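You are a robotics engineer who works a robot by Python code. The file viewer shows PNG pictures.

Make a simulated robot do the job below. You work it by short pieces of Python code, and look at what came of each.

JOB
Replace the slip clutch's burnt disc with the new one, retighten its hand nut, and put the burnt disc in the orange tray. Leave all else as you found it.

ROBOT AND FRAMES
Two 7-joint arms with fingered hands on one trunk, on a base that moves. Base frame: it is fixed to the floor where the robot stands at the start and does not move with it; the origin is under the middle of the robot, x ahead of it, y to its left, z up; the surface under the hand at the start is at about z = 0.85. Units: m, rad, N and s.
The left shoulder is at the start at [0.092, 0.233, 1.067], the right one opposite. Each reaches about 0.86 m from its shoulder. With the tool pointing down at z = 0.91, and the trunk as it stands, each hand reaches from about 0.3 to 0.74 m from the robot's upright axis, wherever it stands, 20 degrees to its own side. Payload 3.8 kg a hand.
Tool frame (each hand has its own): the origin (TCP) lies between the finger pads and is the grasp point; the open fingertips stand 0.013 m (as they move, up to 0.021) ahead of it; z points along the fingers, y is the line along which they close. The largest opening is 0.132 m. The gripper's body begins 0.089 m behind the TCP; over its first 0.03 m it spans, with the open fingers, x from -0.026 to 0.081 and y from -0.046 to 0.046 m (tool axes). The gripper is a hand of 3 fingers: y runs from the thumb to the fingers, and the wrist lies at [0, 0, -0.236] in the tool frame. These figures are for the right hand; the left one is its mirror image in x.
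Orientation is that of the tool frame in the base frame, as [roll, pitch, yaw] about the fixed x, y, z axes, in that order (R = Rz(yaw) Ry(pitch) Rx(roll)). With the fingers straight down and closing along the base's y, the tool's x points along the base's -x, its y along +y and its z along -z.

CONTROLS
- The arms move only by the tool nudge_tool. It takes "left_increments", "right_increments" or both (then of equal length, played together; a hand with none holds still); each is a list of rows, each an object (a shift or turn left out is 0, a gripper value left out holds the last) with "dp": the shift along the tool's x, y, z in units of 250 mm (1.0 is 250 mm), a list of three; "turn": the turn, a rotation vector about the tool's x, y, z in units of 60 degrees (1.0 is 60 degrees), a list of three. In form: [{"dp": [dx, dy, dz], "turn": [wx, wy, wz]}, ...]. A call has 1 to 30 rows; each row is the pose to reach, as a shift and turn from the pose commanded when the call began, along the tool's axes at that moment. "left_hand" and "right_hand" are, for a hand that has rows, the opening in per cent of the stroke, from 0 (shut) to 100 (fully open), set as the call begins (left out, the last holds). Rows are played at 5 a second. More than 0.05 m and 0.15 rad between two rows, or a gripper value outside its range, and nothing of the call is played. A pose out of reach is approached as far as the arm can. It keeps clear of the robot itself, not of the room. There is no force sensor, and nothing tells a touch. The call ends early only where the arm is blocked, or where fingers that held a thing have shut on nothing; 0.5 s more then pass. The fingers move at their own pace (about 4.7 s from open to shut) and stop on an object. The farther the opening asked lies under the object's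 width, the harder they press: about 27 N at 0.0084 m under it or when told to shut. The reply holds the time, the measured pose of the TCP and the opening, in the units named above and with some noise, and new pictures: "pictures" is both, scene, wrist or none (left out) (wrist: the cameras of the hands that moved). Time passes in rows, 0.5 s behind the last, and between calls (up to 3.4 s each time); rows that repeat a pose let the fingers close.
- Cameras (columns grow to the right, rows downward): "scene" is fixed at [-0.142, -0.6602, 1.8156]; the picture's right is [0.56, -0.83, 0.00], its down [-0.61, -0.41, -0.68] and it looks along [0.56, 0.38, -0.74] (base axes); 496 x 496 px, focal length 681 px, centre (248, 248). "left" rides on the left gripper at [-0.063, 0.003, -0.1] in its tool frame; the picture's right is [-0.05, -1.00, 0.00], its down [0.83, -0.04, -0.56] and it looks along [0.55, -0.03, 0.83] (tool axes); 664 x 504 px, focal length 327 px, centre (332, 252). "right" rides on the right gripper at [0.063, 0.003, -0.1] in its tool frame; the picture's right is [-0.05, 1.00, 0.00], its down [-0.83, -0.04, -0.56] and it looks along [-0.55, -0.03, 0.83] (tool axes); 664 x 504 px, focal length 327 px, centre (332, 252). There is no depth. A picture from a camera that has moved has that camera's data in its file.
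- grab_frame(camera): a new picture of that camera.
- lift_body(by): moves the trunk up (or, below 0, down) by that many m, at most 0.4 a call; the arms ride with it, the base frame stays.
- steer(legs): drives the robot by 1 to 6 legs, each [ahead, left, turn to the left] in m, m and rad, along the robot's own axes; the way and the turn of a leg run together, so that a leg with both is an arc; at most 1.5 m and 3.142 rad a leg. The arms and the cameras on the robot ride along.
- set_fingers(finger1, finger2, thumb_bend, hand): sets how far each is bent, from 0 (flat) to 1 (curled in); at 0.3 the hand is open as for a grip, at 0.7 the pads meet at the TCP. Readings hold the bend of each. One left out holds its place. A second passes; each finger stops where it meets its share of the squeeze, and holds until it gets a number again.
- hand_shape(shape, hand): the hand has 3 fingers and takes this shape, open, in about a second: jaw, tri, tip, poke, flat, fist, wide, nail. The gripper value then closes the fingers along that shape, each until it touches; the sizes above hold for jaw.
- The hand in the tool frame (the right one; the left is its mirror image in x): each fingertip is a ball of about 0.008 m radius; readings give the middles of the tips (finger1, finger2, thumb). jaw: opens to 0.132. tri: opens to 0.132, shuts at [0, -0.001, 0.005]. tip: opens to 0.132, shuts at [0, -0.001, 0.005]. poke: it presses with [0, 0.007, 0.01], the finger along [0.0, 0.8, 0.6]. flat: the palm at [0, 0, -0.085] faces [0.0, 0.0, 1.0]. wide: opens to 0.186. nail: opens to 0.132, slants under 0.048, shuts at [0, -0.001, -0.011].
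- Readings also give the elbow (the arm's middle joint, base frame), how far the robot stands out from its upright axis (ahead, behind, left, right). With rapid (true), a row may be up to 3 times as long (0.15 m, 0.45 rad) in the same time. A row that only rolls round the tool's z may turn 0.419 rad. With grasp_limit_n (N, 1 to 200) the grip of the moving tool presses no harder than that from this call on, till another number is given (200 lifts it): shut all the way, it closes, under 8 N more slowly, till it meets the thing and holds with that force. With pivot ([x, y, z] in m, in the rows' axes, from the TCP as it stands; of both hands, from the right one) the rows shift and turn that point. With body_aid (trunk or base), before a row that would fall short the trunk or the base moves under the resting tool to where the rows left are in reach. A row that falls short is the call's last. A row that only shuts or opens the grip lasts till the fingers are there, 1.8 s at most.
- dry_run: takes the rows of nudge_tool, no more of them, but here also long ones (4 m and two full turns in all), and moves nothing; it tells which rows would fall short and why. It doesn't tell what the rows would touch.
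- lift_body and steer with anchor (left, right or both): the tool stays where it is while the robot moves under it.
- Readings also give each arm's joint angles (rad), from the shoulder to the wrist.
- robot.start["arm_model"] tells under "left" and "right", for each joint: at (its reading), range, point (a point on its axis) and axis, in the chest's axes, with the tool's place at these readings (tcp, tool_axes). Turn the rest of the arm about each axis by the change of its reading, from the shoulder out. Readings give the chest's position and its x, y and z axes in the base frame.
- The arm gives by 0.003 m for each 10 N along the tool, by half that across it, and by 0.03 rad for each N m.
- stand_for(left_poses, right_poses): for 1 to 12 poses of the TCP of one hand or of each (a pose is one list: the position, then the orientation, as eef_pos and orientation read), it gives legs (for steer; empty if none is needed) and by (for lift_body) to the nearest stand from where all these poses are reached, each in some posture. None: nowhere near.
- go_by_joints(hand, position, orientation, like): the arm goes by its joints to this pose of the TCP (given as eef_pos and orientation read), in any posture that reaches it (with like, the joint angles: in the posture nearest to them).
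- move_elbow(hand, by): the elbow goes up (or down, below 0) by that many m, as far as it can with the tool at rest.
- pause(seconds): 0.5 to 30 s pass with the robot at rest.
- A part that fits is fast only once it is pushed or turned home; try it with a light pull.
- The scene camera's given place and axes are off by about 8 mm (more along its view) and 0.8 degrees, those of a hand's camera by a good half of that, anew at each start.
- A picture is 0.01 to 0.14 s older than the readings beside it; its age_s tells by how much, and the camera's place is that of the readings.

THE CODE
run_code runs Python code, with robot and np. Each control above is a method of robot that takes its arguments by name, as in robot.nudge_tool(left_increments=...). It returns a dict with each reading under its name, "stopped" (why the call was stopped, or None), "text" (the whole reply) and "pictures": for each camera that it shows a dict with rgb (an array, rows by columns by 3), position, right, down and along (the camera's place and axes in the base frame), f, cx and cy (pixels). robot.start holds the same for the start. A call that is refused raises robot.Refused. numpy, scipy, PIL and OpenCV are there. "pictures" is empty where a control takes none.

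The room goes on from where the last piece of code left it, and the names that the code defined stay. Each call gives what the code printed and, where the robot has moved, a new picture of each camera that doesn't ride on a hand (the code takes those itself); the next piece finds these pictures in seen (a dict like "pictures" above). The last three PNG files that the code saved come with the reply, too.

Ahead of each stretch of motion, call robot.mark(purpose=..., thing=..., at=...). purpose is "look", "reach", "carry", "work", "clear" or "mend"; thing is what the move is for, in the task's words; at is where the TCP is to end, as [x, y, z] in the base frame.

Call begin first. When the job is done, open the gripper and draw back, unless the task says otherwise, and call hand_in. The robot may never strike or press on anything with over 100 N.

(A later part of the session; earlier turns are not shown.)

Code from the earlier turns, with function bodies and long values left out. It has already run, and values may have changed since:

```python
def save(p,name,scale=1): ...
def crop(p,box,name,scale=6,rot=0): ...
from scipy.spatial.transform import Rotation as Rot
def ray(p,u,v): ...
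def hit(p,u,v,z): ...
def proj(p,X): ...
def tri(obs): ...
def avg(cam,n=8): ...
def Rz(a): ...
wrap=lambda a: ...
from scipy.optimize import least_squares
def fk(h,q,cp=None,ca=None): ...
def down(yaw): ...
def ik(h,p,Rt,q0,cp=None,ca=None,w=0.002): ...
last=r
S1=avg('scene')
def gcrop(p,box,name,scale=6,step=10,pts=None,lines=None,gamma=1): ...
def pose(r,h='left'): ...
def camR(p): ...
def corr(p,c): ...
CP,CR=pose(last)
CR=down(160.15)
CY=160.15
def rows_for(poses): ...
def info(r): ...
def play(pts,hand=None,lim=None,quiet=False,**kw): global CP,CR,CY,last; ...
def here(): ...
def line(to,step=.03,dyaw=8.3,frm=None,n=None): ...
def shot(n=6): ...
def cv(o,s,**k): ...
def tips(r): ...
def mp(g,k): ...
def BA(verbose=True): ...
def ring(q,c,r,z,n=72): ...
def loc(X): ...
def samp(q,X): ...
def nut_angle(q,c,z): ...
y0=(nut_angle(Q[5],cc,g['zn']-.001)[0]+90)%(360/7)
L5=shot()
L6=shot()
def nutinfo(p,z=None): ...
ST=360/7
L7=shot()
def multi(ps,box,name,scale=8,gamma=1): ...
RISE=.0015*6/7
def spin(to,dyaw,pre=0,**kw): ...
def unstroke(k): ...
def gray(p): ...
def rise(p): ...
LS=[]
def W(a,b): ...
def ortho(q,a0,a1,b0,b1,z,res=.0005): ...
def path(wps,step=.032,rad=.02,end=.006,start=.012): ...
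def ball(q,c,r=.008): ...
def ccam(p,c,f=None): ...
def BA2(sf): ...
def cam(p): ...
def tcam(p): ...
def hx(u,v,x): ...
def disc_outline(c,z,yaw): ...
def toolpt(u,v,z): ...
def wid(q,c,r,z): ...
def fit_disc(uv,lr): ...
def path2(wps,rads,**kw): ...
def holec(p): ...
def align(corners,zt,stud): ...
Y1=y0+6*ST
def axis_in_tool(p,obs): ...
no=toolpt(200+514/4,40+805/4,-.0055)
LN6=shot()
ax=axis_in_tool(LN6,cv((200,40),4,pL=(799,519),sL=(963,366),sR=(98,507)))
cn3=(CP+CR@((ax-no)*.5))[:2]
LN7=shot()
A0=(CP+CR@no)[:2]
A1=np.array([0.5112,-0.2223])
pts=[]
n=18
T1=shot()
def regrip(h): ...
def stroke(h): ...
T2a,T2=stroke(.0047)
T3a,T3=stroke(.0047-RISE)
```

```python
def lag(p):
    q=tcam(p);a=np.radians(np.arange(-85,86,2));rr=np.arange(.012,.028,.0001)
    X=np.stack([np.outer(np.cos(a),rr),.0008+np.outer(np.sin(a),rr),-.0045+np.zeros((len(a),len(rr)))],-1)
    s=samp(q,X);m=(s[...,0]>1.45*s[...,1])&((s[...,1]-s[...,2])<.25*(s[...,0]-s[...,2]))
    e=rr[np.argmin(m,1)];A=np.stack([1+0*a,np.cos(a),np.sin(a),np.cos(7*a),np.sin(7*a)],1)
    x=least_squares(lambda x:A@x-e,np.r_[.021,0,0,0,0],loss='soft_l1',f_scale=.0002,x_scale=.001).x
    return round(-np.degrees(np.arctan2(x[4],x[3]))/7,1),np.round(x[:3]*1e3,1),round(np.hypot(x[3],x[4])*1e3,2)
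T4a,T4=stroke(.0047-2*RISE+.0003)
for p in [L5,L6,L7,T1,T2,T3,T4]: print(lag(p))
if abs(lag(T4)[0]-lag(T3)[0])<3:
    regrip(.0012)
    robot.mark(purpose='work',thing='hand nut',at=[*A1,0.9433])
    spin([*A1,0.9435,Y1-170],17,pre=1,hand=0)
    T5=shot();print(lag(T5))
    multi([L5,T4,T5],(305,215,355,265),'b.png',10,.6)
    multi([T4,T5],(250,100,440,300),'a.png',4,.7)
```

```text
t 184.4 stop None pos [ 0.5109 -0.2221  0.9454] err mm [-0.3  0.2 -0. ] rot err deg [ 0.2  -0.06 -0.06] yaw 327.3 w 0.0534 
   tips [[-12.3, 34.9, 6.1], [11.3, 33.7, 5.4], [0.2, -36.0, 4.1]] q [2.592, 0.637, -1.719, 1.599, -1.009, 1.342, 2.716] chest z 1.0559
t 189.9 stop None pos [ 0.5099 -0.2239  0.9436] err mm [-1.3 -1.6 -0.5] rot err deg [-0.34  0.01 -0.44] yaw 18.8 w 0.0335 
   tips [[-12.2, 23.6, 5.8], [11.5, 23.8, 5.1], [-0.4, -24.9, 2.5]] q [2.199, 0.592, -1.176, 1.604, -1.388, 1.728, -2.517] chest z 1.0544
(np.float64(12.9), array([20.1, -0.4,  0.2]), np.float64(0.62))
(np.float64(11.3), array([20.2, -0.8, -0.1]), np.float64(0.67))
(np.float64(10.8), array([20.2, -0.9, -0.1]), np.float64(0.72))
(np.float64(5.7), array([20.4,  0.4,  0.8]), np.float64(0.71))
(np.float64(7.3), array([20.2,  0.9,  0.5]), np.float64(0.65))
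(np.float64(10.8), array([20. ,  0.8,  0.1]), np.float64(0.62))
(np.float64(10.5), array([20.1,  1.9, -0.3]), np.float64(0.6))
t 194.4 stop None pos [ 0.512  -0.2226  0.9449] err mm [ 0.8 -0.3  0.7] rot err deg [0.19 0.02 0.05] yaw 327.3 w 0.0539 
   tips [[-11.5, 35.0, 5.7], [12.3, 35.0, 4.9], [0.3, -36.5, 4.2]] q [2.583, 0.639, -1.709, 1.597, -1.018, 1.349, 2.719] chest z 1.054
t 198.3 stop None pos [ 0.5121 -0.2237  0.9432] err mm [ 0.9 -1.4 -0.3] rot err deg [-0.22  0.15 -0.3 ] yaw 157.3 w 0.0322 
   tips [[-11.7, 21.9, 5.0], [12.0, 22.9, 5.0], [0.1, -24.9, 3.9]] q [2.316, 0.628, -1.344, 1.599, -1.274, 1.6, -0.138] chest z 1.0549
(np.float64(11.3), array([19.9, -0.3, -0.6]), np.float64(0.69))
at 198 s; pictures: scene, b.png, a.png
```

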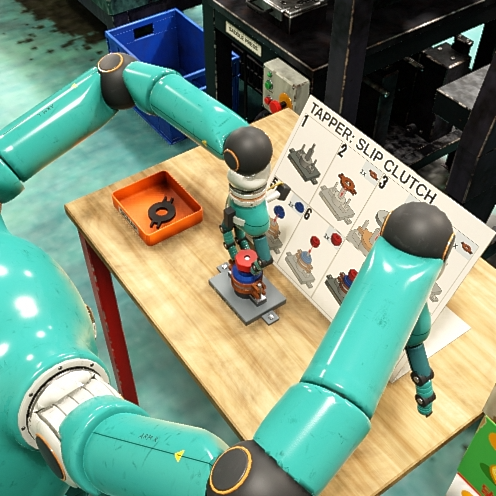

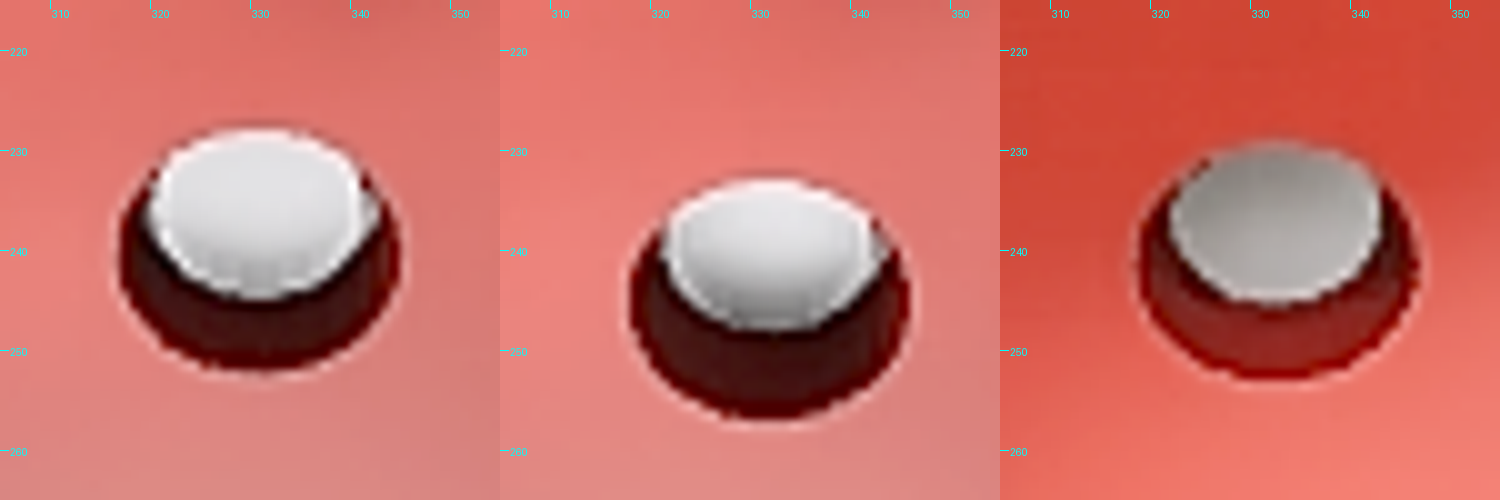

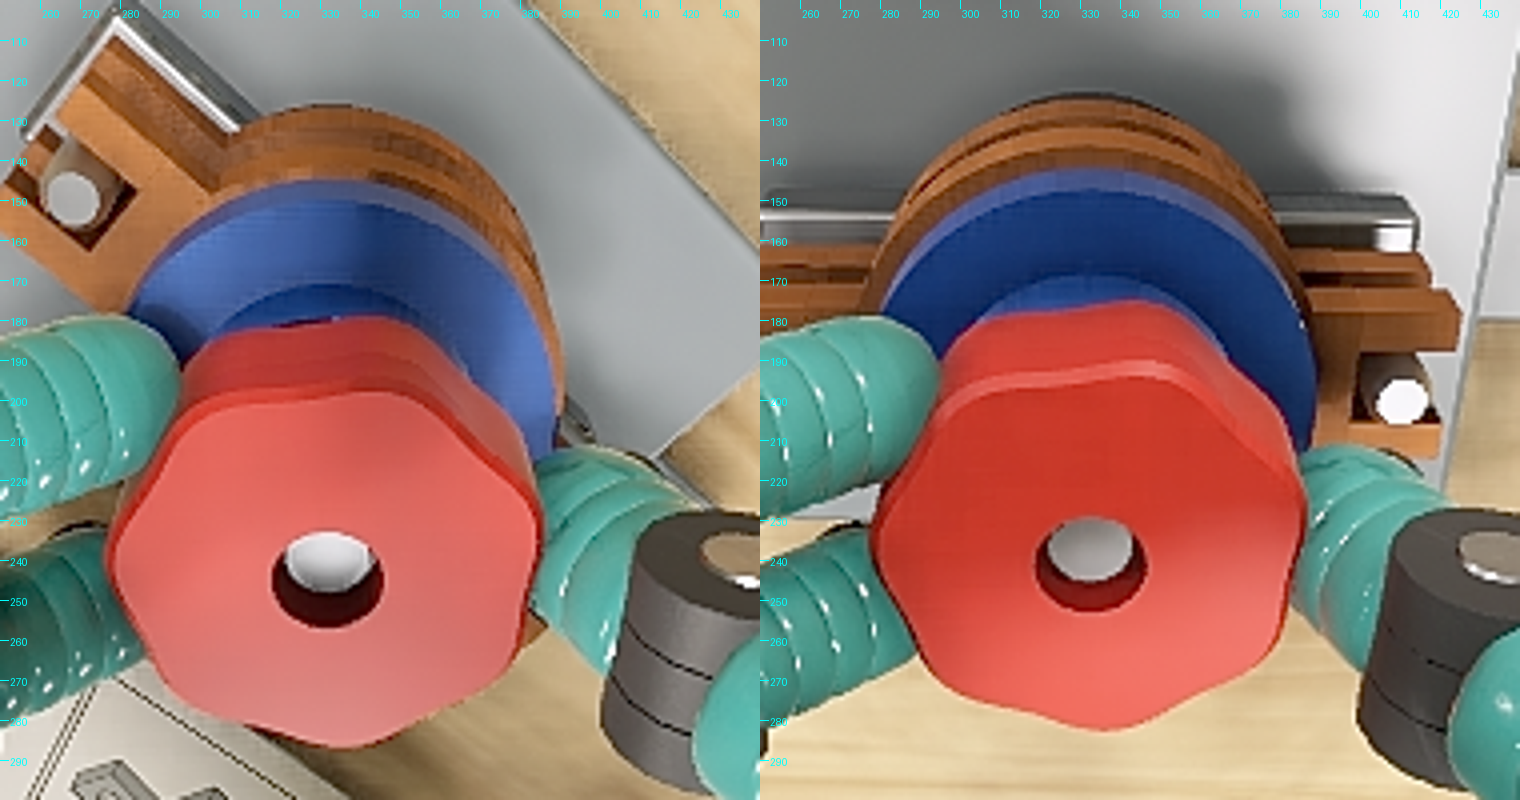

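```python
l0=lag(T5)[0];TT=[]
for i in range(7):
    play(line([*A1,CP[2]-.0001,CY-16],dyaw=8.1),quiet=True)
    p=shot();TT.append(p);l=lag(p);re=np.degrees(Rot.from_matrix(pose(last)[1]@CR.T).as_rotvec())
    print(round(Y1-CY),l,np.round(re,2),last['left_width'],np.round((pose(last)[0]-CP)*1e3,1))
    if abs(l[0]-l0)>4 or re[2]>1.5 or last['stopped']: break
multi([T5,TT[-1]],(250,100,440,300),'a.png',4,.7)
multi([L5,T5,TT[-1]],(305,215,355,265),'b.png',10,.6)
```

```text
186 (np.float64(11.3), array([19.8, -0.3, -0.6]), np.float64(0.68)) [-0.26 -0.09 -0.11] 0.0322 [ 0.7 -1.4 -0.2]
202 (np.float64(10.5), array([20. , -0.4, -0.4]), np.float64(0.67)) [ 0.09 -0.12 -0.21] 0.0322 [ 0.5 -1.6 -0.3]
218 (np.float64(11.2), array([20.3, -0.8, -0.2]), np.float64(0.65)) [-0.2  -0.29  0.03] 0.0323 [-0.8 -0.9  0.9]
234 (np.float64(11.2), array([20. , -0.6, -0.3]), np.float64(0.69)) [ 0.07 -0.14 -0.07] 0.0323 [-1.  -0.8  0.9]
250 (np.float64(11.5), array([20.1, -0.5, -0.2]), np.float64(0.63)) [ 0.09 -0.11  0.06] 0.0323 [-1.  -0.8  0.9]
266 (np.float64(12.1), array([20.4, -0.9, -0. ]), np.float64(0.68)) [-0.12 -0.1   0.3 ] 0.0324 [-1.2 -0.4  0.8]
282 (np.float64(13.6), array([20.1, -0.5, -0.1]), np.float64(0.69)) [ 0.23 -0.01  0.37] 0.0325 [-0.1  0.   0.6]
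at 203 s; pictures: scene, a.png, b.png
```

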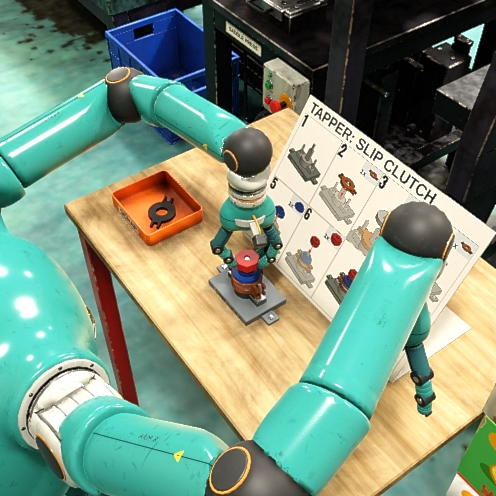

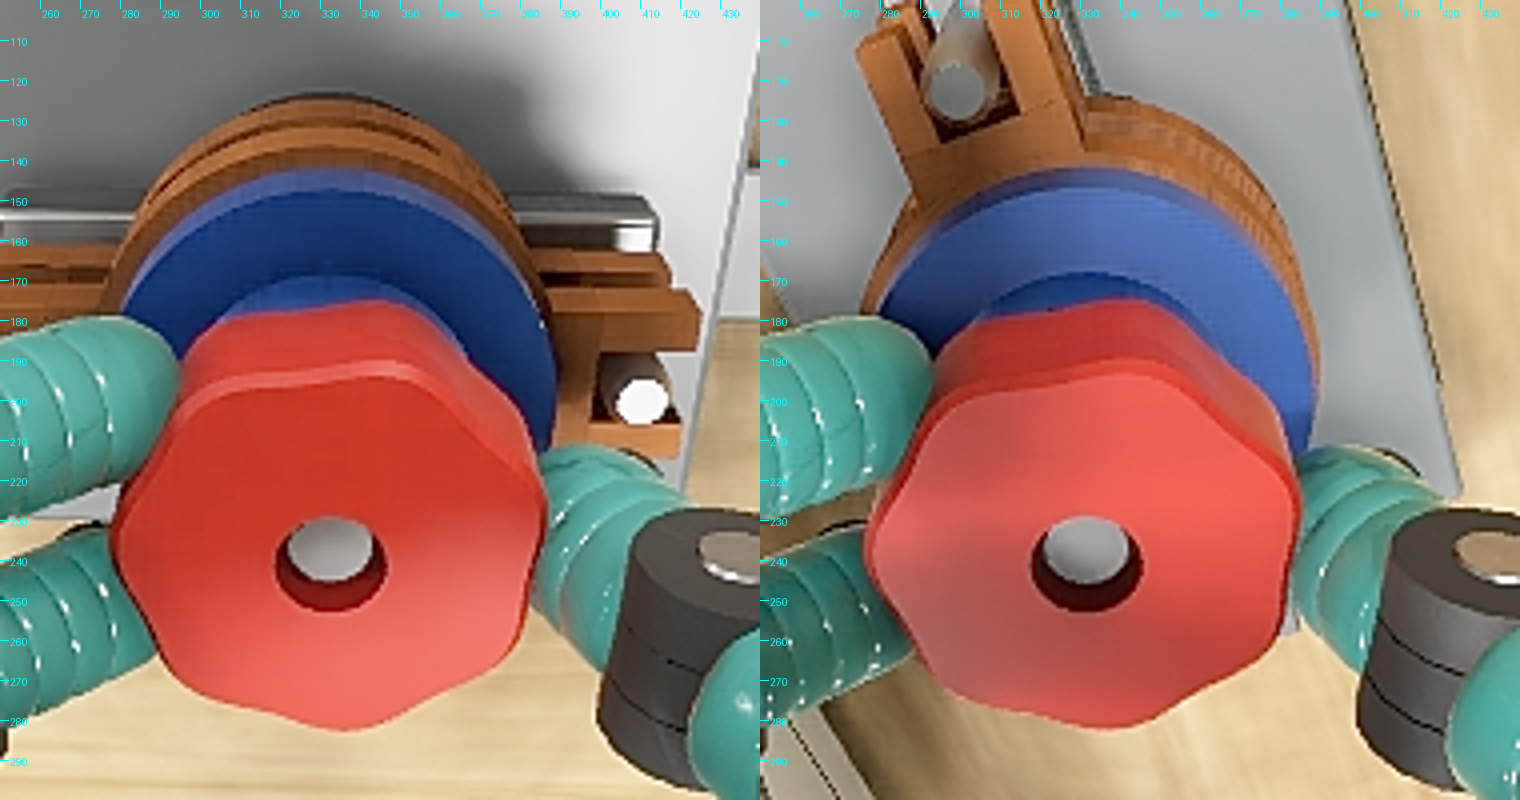

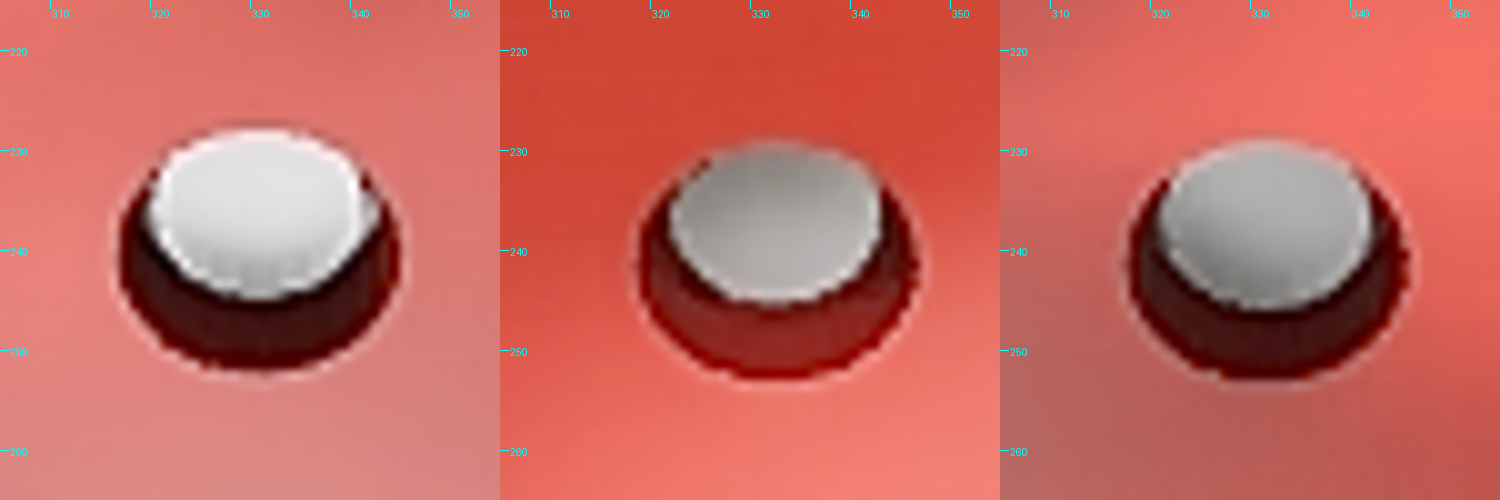

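```python
lp=lag(TT[-1])[0]
for i in range(3):
    play(line([*A1,CP[2],CY-13],dyaw=6.6),quiet=True)
    p=shot();TT.append(p);l=lag(p);re=np.degrees(Rot.from_matrix(pose(last)[1]@CR.T).as_rotvec())
    print(round(Y1-CY),l,np.round(re,2),last['left_width'],np.round((pose(last)[0]-CP)*1e3,1),last['left_joint angles'][6])
    dl=(l[0]-lp+10)%ST-10;lp=l[0]
    if dl>6 or re[2]>1.8 or last['stopped']: break
multi([TT[6],TT[-1]],(250,100,440,300),'a.png',4,.7)
multi([L5,TT[6],TT[-1]],(305,215,355,265),'b.png',10,.6)
```

```text
295 (np.float64(16.7), array([19.9, -0.8, -0.1]), np.float64(0.67)) [-0.28 -0.05  0.83] 0.0323 [0.1 0.5 0.5] -2.265
308 (np.float64(21.7), array([20. ,  1.8,  0. ]), np.float64(0.6)) [-0.36  0.05  0.65] 0.0324 [-2.3 -0.7  1.3] -2.489
321 (np.float64(-16.4), array([20. ,  0.2, -0.3]), np.float64(0.7)) [-0.2  -0.08  0.53] 0.0324 [ 0.3 -0.1  0.8] -2.717
at 206 s; pictures: scene, a.png, b.png
```

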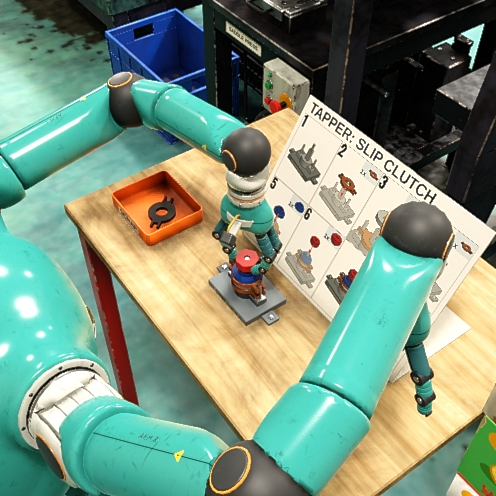

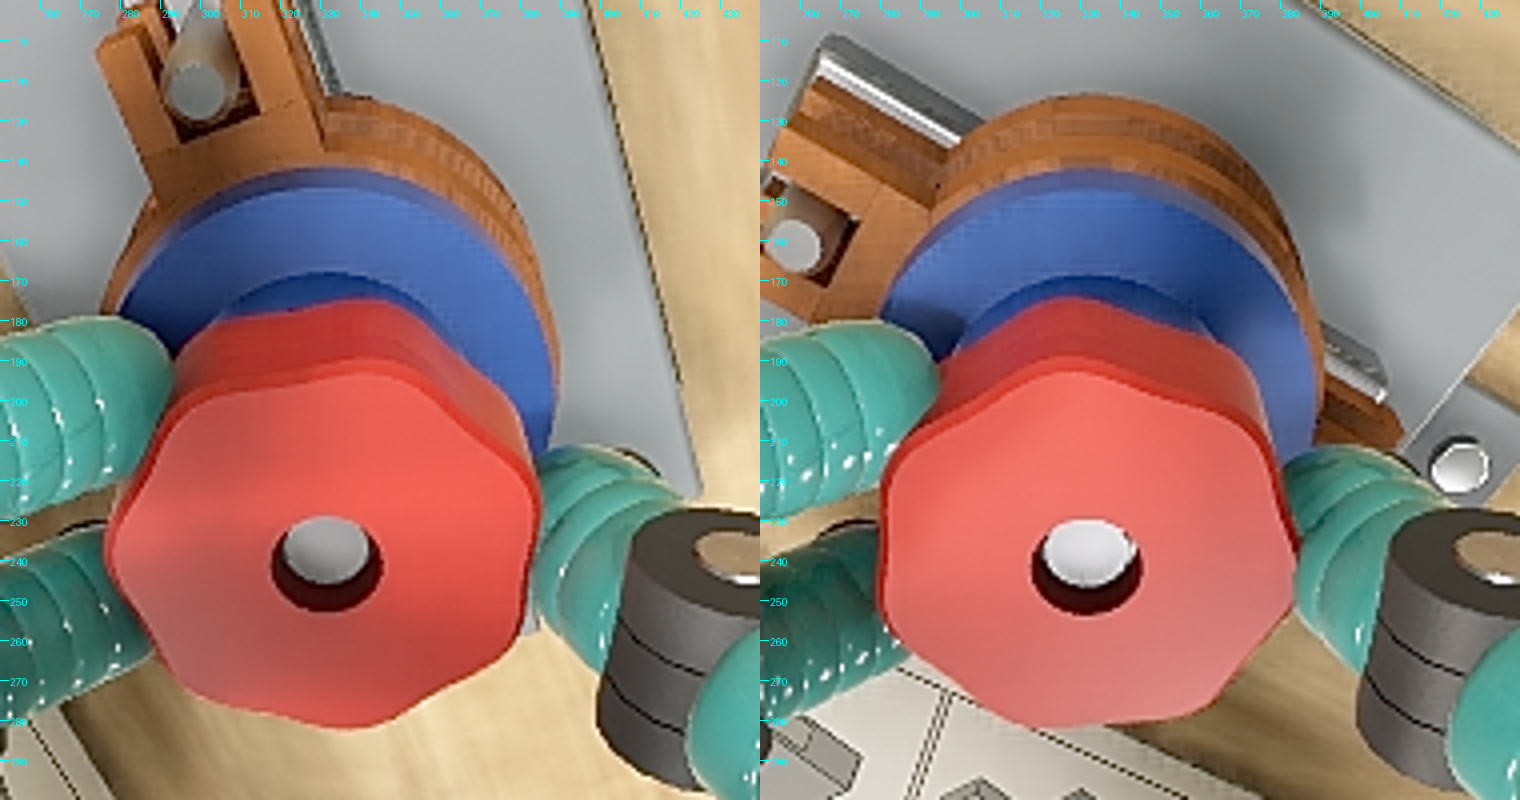

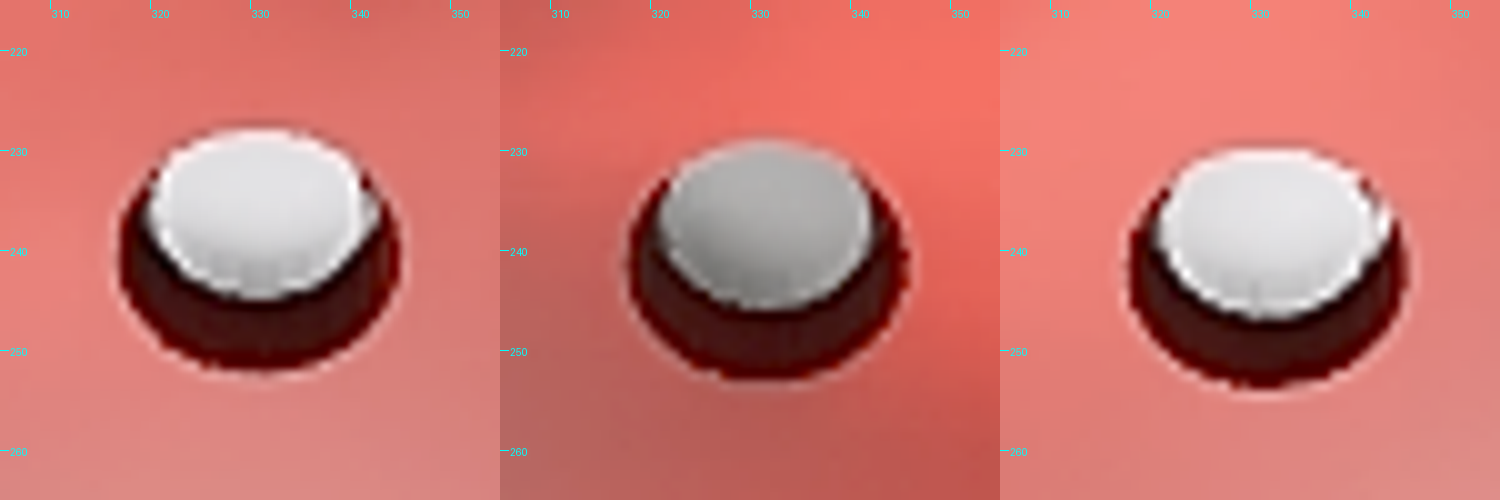

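```python
z0=pose(last)[0][2]
robot.mark(purpose='work',thing='hand nut',at=[*A1,0.946])
play([[*A1,0.9462,CY]])
TPull=shot();print('hand rose mm',(pose(last)[0][2]-z0)*1e3)
robot.mark(purpose='clear',thing='hand nut',at=[0.48,-0.05,1.06])
play([here()],hand=50)
play(path([[*A1,1.03,CY],[0.48,-0.05,1.06,70]],rad=.035,step=.036),hand=100)
SF=avg('scene',16);LF=shot()
multi([TT[-1],TPull],(305,215,355,265),'c.png',10,.6)
multi([S1,SF],(205,240,290,330),'b.png',9,.8)
multi([S1,SF],(50,80,496,420),'a.png',1.8)
```

```text
t 206.0 stop None pos [ 0.5116 -0.2223  0.944 ] err mm [ 0.4  0.  -2.2] rot err deg [-0.09 -0.01  0.64] yaw 6.3 w 0.0324 
   tips [[-12.1, 22.8, 4.0], [12.5, 23.4, 5.7], [0.1, -24.9, 3.9]] q [2.19, 0.588, -1.159, 1.602, -1.398, 1.747, -2.717] chest z 1.0533
hand rose mm 0.39999999999995595
t 207.4 stop None pos [ 0.5124 -0.2217  0.9459] err mm [ 1.2  0.6 -0.3] rot err deg [-0.08 -0.07 -0.05] yaw 6.3 w 0.065 
   tips [[-11.7, 40.5, 4.2], [12.1, 40.6, 4.8], [0.6, -42.4, 4.4]] q [2.194, 0.586, -1.155, 1.597, -1.395, 1.751, -2.73] chest z 1.0534
t 210.2 stop None pos [ 0.4817 -0.0504  1.0622] err mm [ 1.7 -0.4  2.2] rot err deg [ 0.08 -0.12 -0.04] yaw 70.0 w 0.1318 
   tips [[-12.3, 74.4, 6.0], [11.9, 74.1, 5.6], [0.0, -75.5, 4.2]] q [2.506, 1.145, -1.229, 2.018, -0.935, 1.744, -1.625] chest z 1.0555
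at 210 s; pictures: scene, c.png, b.png, a.png
```

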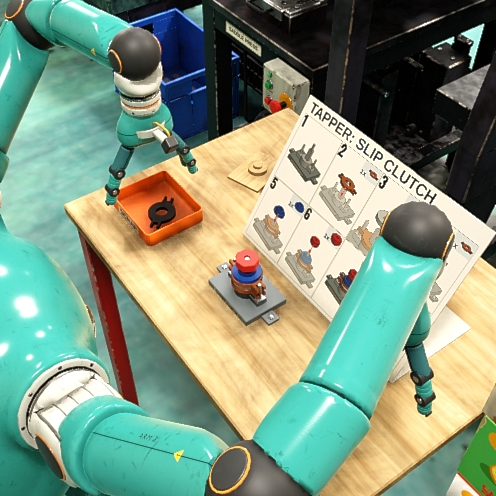

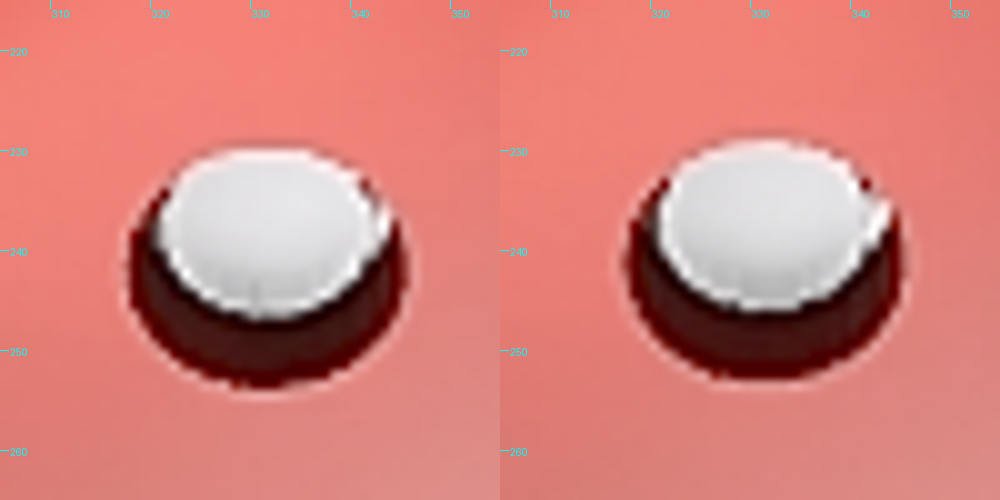

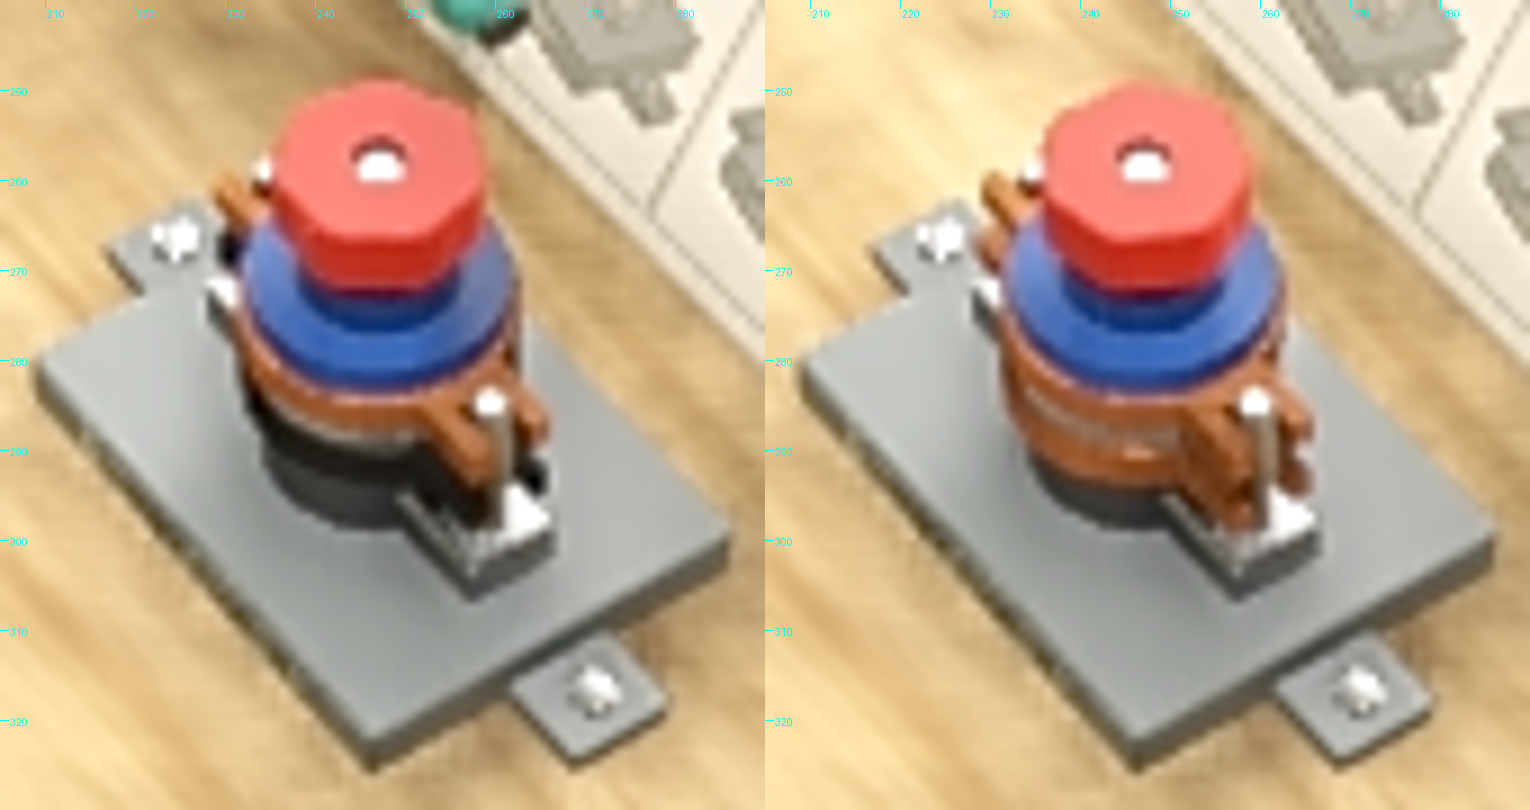

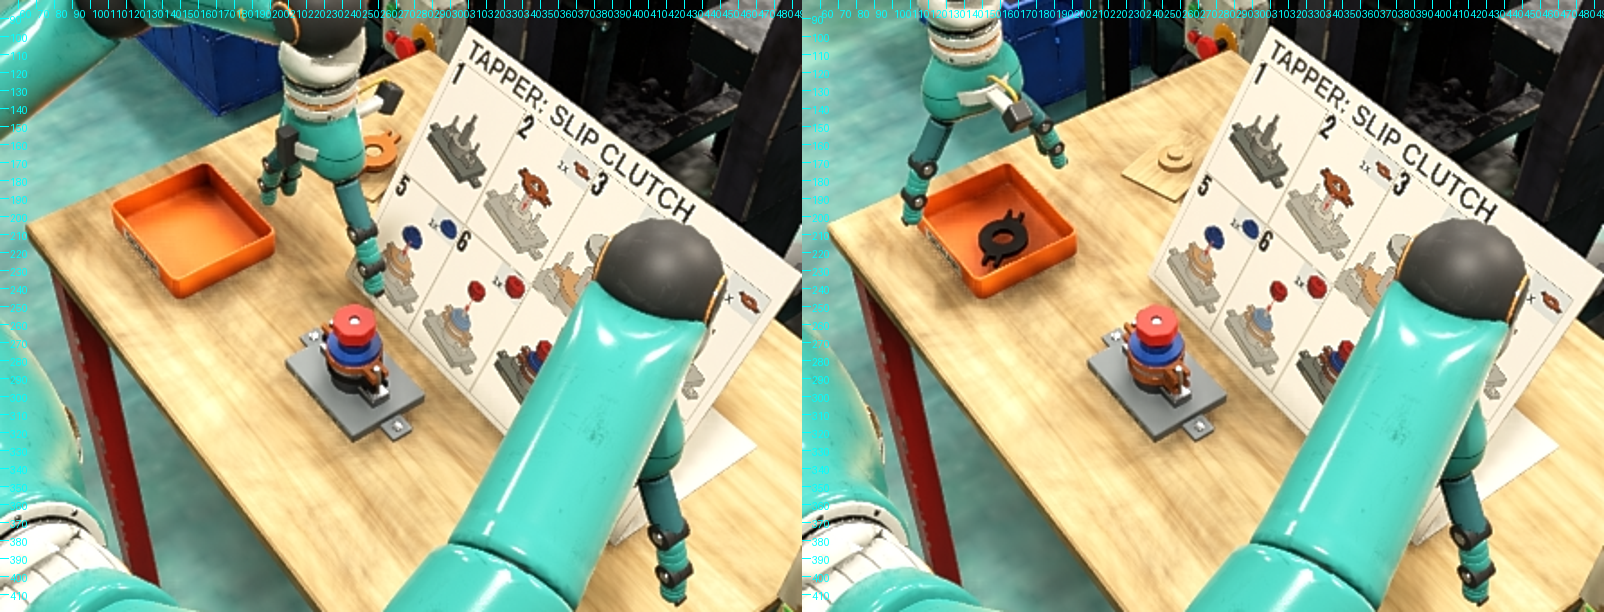

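Request:
hand_in()

```text
Handed in.
```

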